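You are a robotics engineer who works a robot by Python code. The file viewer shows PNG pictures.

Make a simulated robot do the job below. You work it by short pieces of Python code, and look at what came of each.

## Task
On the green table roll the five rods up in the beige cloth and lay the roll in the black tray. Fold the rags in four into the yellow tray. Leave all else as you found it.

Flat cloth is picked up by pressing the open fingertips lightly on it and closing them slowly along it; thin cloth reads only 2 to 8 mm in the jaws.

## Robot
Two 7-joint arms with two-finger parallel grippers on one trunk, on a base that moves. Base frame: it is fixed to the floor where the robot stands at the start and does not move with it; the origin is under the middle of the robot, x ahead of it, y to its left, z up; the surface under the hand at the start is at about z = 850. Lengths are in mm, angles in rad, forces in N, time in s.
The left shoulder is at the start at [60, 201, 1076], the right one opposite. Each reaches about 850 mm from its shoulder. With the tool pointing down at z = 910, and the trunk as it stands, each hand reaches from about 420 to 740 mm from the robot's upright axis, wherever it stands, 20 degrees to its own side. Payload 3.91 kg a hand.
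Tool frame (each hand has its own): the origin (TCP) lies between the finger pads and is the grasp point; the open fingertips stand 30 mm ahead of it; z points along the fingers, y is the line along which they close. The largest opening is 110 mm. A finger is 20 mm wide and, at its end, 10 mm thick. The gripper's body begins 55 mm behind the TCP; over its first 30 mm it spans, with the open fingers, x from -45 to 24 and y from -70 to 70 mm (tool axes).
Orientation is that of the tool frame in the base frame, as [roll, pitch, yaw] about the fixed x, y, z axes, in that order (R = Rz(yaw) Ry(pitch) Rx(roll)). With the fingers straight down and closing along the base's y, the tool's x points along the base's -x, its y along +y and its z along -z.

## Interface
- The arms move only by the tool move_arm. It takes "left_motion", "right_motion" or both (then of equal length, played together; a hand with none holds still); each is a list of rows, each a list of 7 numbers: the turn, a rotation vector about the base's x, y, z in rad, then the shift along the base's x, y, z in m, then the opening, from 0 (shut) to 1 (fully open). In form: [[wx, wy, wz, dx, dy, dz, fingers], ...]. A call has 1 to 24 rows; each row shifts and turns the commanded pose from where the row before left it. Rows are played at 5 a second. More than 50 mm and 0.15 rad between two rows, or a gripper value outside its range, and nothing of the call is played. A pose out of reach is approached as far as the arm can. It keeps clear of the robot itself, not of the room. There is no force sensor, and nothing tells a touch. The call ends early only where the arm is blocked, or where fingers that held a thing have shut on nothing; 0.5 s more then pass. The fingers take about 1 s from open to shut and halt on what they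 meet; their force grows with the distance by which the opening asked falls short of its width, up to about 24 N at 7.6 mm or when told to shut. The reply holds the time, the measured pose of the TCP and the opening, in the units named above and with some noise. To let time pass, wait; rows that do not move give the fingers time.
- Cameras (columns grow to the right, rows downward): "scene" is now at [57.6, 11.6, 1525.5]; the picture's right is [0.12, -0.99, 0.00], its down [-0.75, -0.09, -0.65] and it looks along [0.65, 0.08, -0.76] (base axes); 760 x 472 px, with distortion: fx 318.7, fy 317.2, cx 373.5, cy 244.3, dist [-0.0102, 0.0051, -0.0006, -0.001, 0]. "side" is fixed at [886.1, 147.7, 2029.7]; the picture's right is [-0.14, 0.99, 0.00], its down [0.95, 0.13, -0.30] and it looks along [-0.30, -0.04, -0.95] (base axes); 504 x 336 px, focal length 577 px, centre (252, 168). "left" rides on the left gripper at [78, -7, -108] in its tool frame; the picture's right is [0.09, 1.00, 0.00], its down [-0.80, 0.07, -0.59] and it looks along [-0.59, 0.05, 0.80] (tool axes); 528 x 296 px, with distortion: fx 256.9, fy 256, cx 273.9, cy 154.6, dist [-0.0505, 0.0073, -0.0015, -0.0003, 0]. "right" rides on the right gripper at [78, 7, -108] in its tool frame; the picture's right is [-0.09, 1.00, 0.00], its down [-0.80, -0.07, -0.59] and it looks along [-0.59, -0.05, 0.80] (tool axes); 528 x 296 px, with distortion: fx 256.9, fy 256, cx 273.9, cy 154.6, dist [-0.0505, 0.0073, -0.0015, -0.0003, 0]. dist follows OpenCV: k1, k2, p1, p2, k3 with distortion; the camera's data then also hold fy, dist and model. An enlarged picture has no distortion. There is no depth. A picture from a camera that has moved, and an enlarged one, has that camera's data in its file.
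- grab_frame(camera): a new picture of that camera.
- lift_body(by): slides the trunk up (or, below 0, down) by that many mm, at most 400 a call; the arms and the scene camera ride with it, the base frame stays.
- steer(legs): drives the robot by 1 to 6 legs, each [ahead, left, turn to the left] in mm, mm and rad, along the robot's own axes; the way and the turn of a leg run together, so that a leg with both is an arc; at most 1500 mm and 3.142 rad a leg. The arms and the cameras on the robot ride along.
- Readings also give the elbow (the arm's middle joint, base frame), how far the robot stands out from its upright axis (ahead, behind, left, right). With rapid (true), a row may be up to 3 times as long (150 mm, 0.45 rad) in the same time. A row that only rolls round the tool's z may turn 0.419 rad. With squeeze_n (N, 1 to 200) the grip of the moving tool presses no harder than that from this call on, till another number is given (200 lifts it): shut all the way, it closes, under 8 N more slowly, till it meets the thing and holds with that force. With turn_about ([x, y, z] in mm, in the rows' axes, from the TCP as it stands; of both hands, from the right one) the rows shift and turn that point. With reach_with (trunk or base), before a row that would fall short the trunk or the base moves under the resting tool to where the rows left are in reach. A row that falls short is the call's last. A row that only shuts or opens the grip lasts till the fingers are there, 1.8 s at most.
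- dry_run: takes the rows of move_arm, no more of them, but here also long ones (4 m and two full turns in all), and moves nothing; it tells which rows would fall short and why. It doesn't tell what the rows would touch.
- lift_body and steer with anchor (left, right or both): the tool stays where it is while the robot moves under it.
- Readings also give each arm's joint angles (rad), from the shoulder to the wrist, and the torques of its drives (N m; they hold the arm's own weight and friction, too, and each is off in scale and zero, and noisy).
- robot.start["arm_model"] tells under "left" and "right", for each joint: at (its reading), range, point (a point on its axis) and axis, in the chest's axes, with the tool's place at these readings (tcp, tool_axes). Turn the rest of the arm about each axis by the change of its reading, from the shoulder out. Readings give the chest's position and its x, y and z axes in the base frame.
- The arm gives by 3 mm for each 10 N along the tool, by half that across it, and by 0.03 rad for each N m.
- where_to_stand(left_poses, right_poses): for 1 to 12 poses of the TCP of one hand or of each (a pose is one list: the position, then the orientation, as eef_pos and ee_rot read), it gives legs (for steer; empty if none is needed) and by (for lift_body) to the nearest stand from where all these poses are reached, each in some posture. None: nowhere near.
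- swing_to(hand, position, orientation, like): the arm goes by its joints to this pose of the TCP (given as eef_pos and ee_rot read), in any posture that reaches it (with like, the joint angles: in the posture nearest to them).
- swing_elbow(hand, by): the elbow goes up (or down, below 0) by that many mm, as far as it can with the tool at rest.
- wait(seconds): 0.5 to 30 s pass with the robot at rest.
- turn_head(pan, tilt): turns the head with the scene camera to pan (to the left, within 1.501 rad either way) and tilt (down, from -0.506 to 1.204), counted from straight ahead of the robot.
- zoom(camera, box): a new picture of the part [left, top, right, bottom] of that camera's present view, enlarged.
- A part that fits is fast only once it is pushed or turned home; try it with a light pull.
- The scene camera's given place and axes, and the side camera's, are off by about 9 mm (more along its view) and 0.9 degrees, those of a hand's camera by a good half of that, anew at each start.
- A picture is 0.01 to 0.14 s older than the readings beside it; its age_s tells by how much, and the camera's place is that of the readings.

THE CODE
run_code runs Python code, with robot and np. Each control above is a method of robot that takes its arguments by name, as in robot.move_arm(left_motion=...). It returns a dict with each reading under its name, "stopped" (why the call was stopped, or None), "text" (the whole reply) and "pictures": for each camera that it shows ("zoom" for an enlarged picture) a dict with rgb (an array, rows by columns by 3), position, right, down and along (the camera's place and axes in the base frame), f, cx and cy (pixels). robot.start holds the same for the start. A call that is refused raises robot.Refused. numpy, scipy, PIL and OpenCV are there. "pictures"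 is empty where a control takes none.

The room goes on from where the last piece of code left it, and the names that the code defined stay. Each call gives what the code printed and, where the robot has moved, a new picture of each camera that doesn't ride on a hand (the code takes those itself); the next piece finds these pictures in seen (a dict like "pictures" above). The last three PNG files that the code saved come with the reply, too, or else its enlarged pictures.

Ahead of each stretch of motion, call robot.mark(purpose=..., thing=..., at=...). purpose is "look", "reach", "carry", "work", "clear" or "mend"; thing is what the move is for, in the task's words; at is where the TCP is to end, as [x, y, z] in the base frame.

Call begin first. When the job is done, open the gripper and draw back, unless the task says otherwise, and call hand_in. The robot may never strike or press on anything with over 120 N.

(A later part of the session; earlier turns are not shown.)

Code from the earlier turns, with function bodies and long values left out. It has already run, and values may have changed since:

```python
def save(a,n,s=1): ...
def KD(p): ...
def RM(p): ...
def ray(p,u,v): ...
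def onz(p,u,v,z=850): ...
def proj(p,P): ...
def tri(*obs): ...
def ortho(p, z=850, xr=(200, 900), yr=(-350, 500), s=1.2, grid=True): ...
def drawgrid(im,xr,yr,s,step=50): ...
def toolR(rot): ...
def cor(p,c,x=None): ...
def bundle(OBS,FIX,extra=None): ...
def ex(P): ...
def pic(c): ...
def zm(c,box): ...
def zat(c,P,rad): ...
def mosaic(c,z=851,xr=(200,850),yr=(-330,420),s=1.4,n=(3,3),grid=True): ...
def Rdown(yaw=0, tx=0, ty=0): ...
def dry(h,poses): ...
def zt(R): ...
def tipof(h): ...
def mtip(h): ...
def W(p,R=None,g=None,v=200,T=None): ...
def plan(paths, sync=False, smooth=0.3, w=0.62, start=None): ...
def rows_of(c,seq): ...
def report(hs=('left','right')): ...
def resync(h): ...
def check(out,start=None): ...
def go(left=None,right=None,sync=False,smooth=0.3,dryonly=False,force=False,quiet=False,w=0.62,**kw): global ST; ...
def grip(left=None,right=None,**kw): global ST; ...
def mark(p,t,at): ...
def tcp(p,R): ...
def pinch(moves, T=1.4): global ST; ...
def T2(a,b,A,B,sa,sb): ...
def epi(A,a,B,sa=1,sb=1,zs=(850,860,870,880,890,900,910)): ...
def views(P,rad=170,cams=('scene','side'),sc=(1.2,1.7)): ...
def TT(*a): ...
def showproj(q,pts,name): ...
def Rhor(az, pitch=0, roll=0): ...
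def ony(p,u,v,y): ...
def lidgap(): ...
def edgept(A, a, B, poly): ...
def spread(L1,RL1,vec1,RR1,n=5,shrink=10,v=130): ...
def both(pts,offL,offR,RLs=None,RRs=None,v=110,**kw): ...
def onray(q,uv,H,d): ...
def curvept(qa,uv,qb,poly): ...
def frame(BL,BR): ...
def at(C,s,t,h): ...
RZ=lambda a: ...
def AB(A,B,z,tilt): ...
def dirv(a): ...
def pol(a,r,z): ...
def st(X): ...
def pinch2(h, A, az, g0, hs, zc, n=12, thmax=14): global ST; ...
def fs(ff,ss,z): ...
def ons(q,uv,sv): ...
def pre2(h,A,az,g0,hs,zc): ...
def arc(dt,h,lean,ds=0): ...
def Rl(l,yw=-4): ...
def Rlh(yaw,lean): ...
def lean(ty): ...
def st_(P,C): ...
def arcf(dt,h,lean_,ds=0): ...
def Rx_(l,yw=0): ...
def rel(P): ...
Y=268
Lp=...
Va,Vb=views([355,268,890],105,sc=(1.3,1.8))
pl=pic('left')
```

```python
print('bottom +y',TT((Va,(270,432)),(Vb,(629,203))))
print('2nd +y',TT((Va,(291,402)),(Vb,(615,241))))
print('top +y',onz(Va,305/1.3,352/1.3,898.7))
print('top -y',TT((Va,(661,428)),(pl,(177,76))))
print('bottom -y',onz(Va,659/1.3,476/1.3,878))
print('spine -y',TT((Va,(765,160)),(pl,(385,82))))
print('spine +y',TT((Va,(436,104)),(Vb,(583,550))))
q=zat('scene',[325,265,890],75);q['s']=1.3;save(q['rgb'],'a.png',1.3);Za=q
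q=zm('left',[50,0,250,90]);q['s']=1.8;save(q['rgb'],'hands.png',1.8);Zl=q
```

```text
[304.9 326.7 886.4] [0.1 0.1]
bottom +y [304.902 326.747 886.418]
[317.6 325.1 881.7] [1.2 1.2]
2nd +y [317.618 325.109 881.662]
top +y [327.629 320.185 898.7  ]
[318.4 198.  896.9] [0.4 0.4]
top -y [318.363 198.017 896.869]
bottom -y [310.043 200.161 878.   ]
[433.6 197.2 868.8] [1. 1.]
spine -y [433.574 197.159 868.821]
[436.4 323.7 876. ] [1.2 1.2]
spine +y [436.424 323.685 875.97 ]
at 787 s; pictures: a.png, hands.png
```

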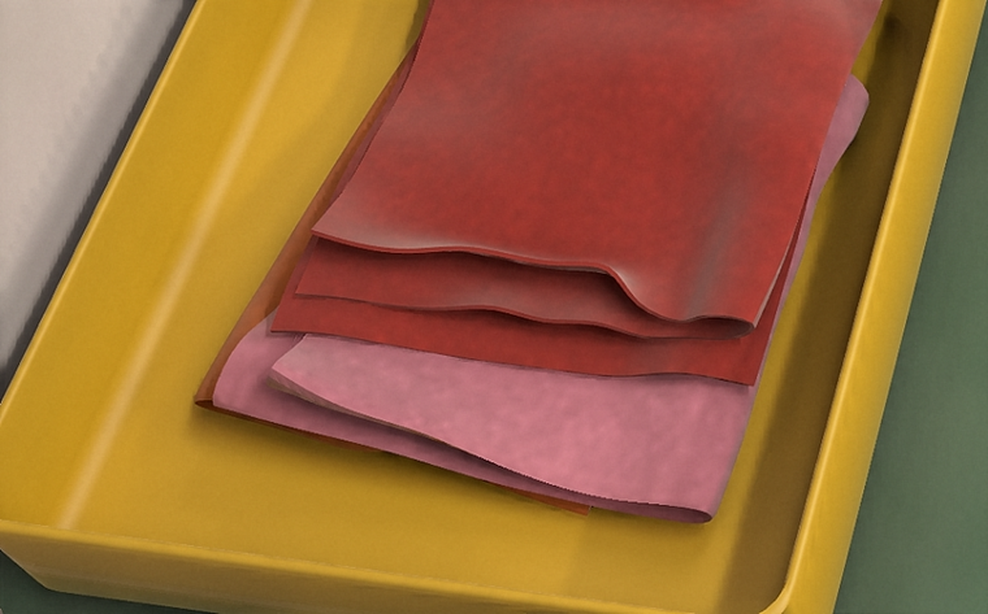

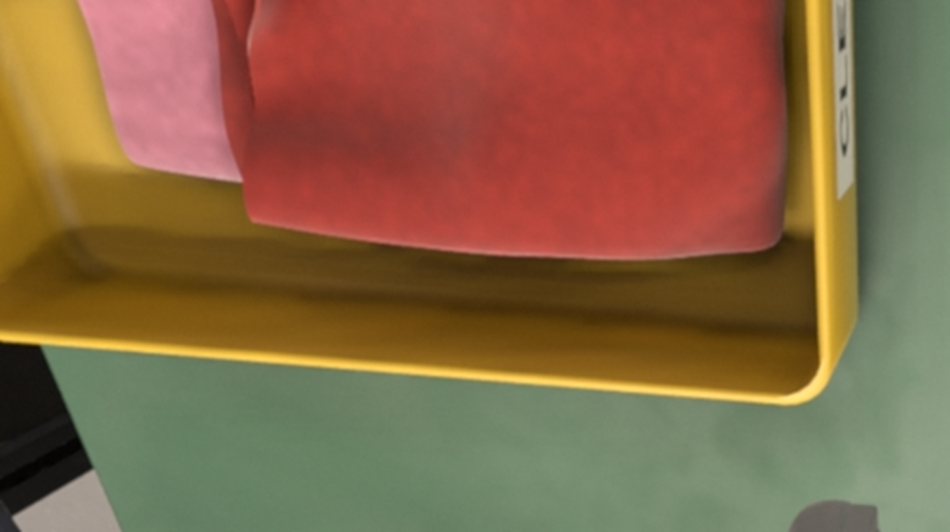

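```python
Lp=[W([480,90,1085],Rdown(-90),g=110,T=1.4)]
Rp=[W([530,-225,1070],Rdown(-70),g=110,T=1.4)]
go(left=Lp,right=Rp,sync=True,dryonly=True)
mark('clear','rags',tcp(Lp[-1]['p'],Lp[-1]['R']))
go(left=Lp,right=Rp,sync=True)
lidgap()
q=zat('side',[345,275,880],125);save(q['rgb'],'a.png',1.7)
q=zat('side',[712,195,865],175);save(q['rgb'],'b.png',1.7)
q=zat('scene',[690,195,865],150);save(q['rgb'],'c.png',1.3)
```

```text
9 rows; every row is in reach
left tip [ 480.9   89.5 1082.5] err [ 0.9 -0.5 -2.5] rot err 0.011 open 109.9 elbow [205.0, 223.0, 1380.0] q [-0.52  0.52 -0.15  1.4  -0.25  1.38 -1.11] tau [-6.6 -9.   1.4 -4.8 -0.1 -0.   0. ]
right tip [ 529.2 -226.7 1070.5] err [-0.8 -1.7  0.5] rot err 0.005 open 109.9 elbow [223.0, -186.0, 1372.0] q [-0.62  0.63 -0.84  1.28  0.11  1.36  1.09] tau [ -6.3 -10.3   0.1  -6.3   0.1  -0.1  -0. ]
t 789.6 out [600.0, 290.0, 300.0, 300.0] chest [2.3, -0.1, 1075.9] base [-3.0, -1.9, -0.001]
lid gap 111
at 790 s; pictures: scene, side, a.png, b.png, c.png
```

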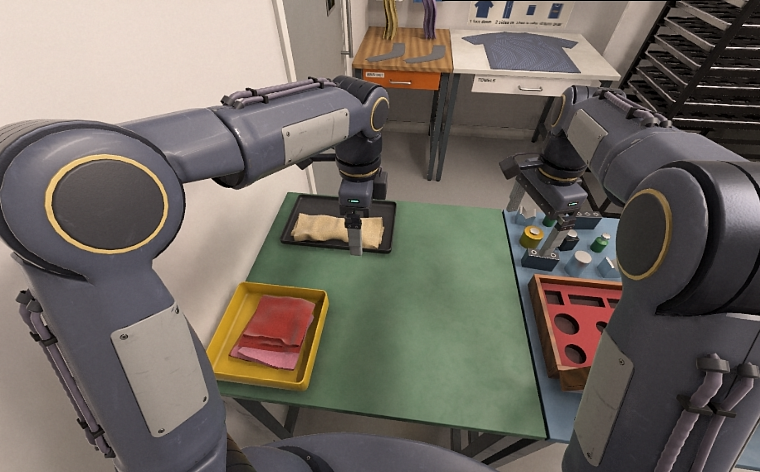

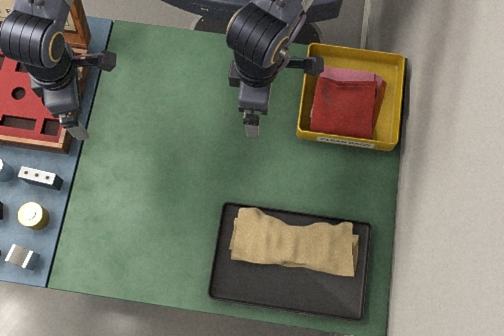

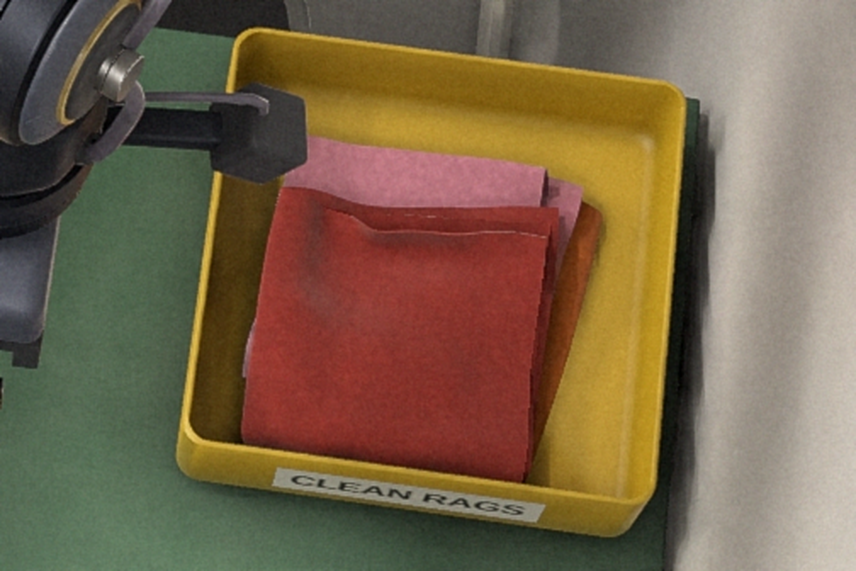

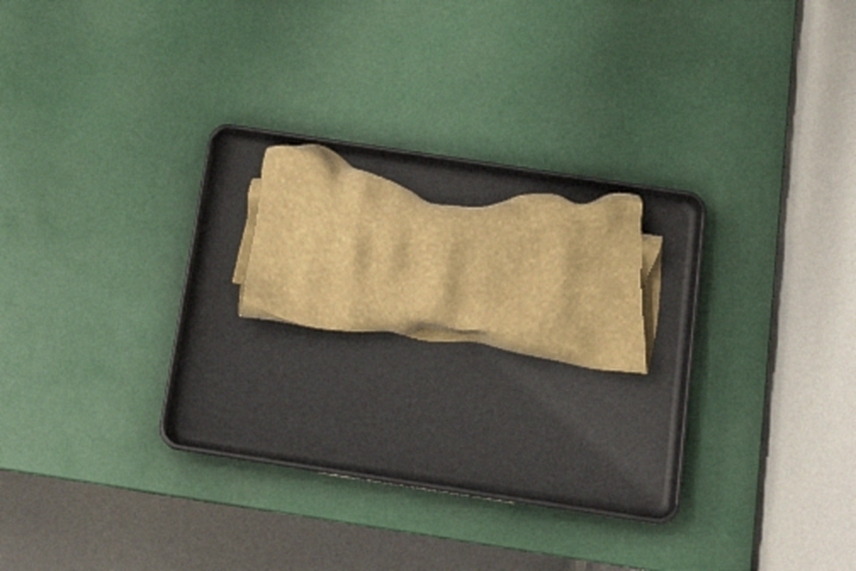

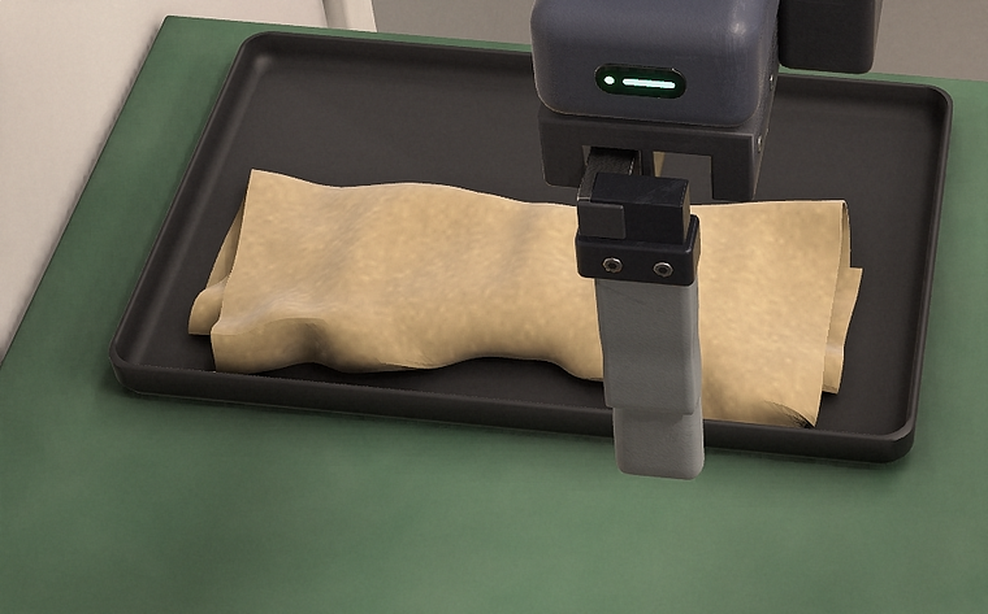

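```python
s0=robot.start['pictures']
a=np.hstack([s0['side']['rgb'],pic('side')['rgb']]);save(a,'cmp_side.png',1.3)
b=np.vstack([s0['scene']['rgb'],pic('scene')['rgb']]);save(b,'cmp_scene.png',1.2)
```

```text
at 790 s; pictures: cmp_side.png, cmp_scene.png
```

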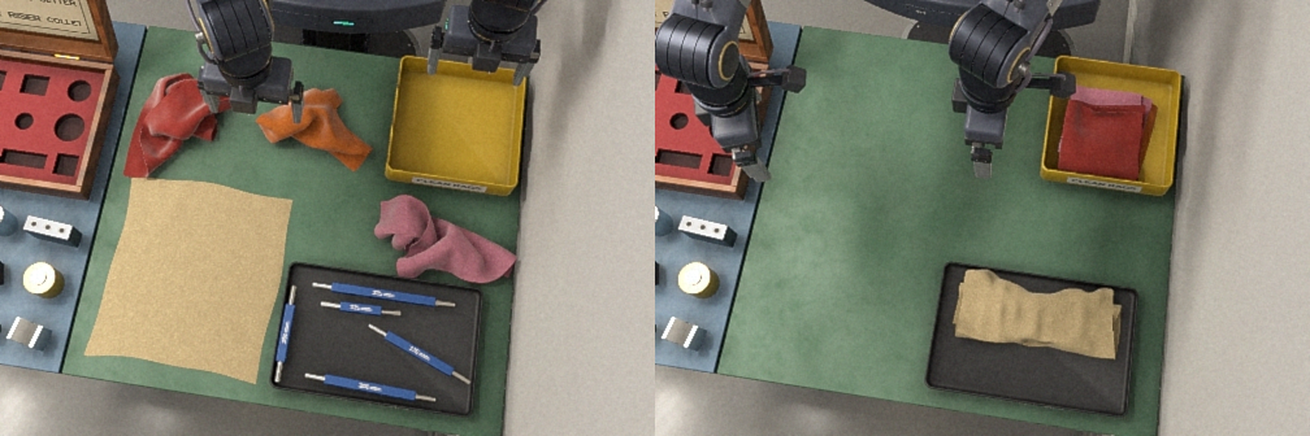

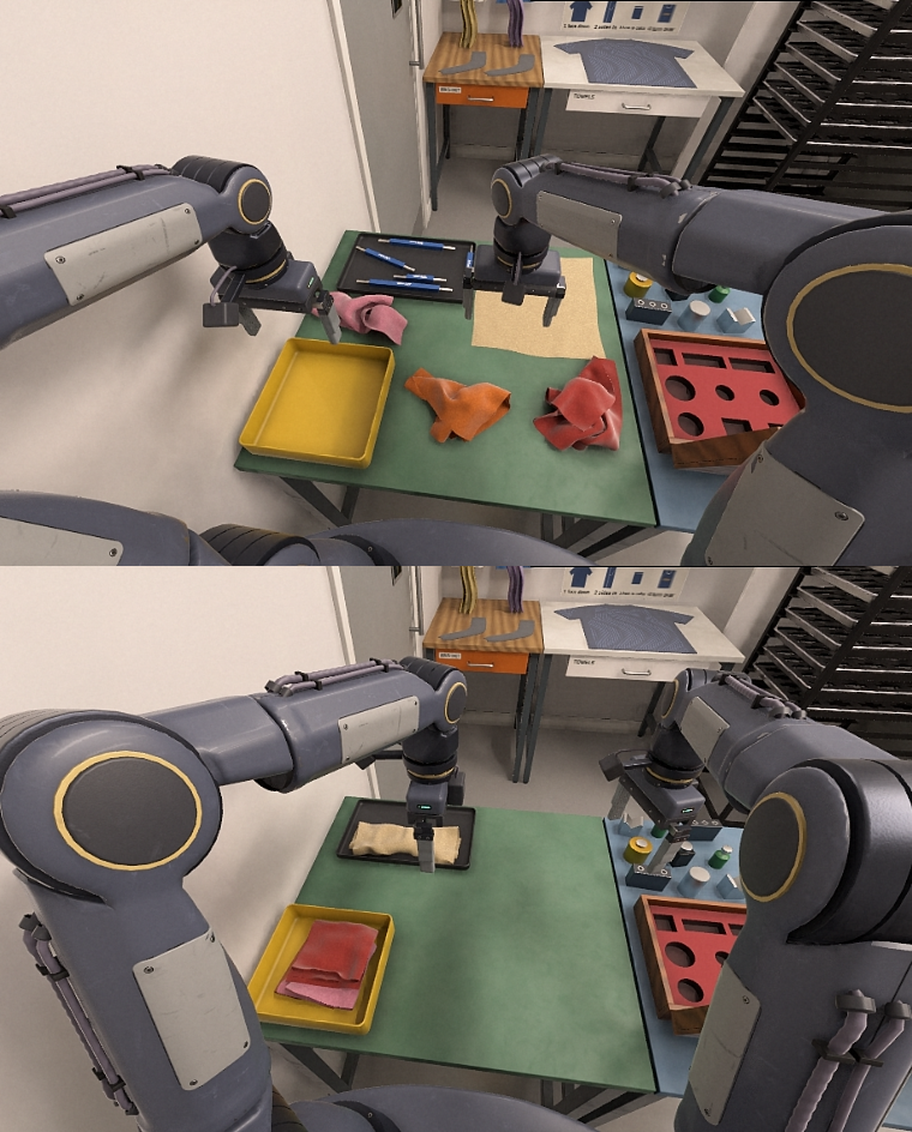

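Request:
hand_in()

```text
Handed in.
```

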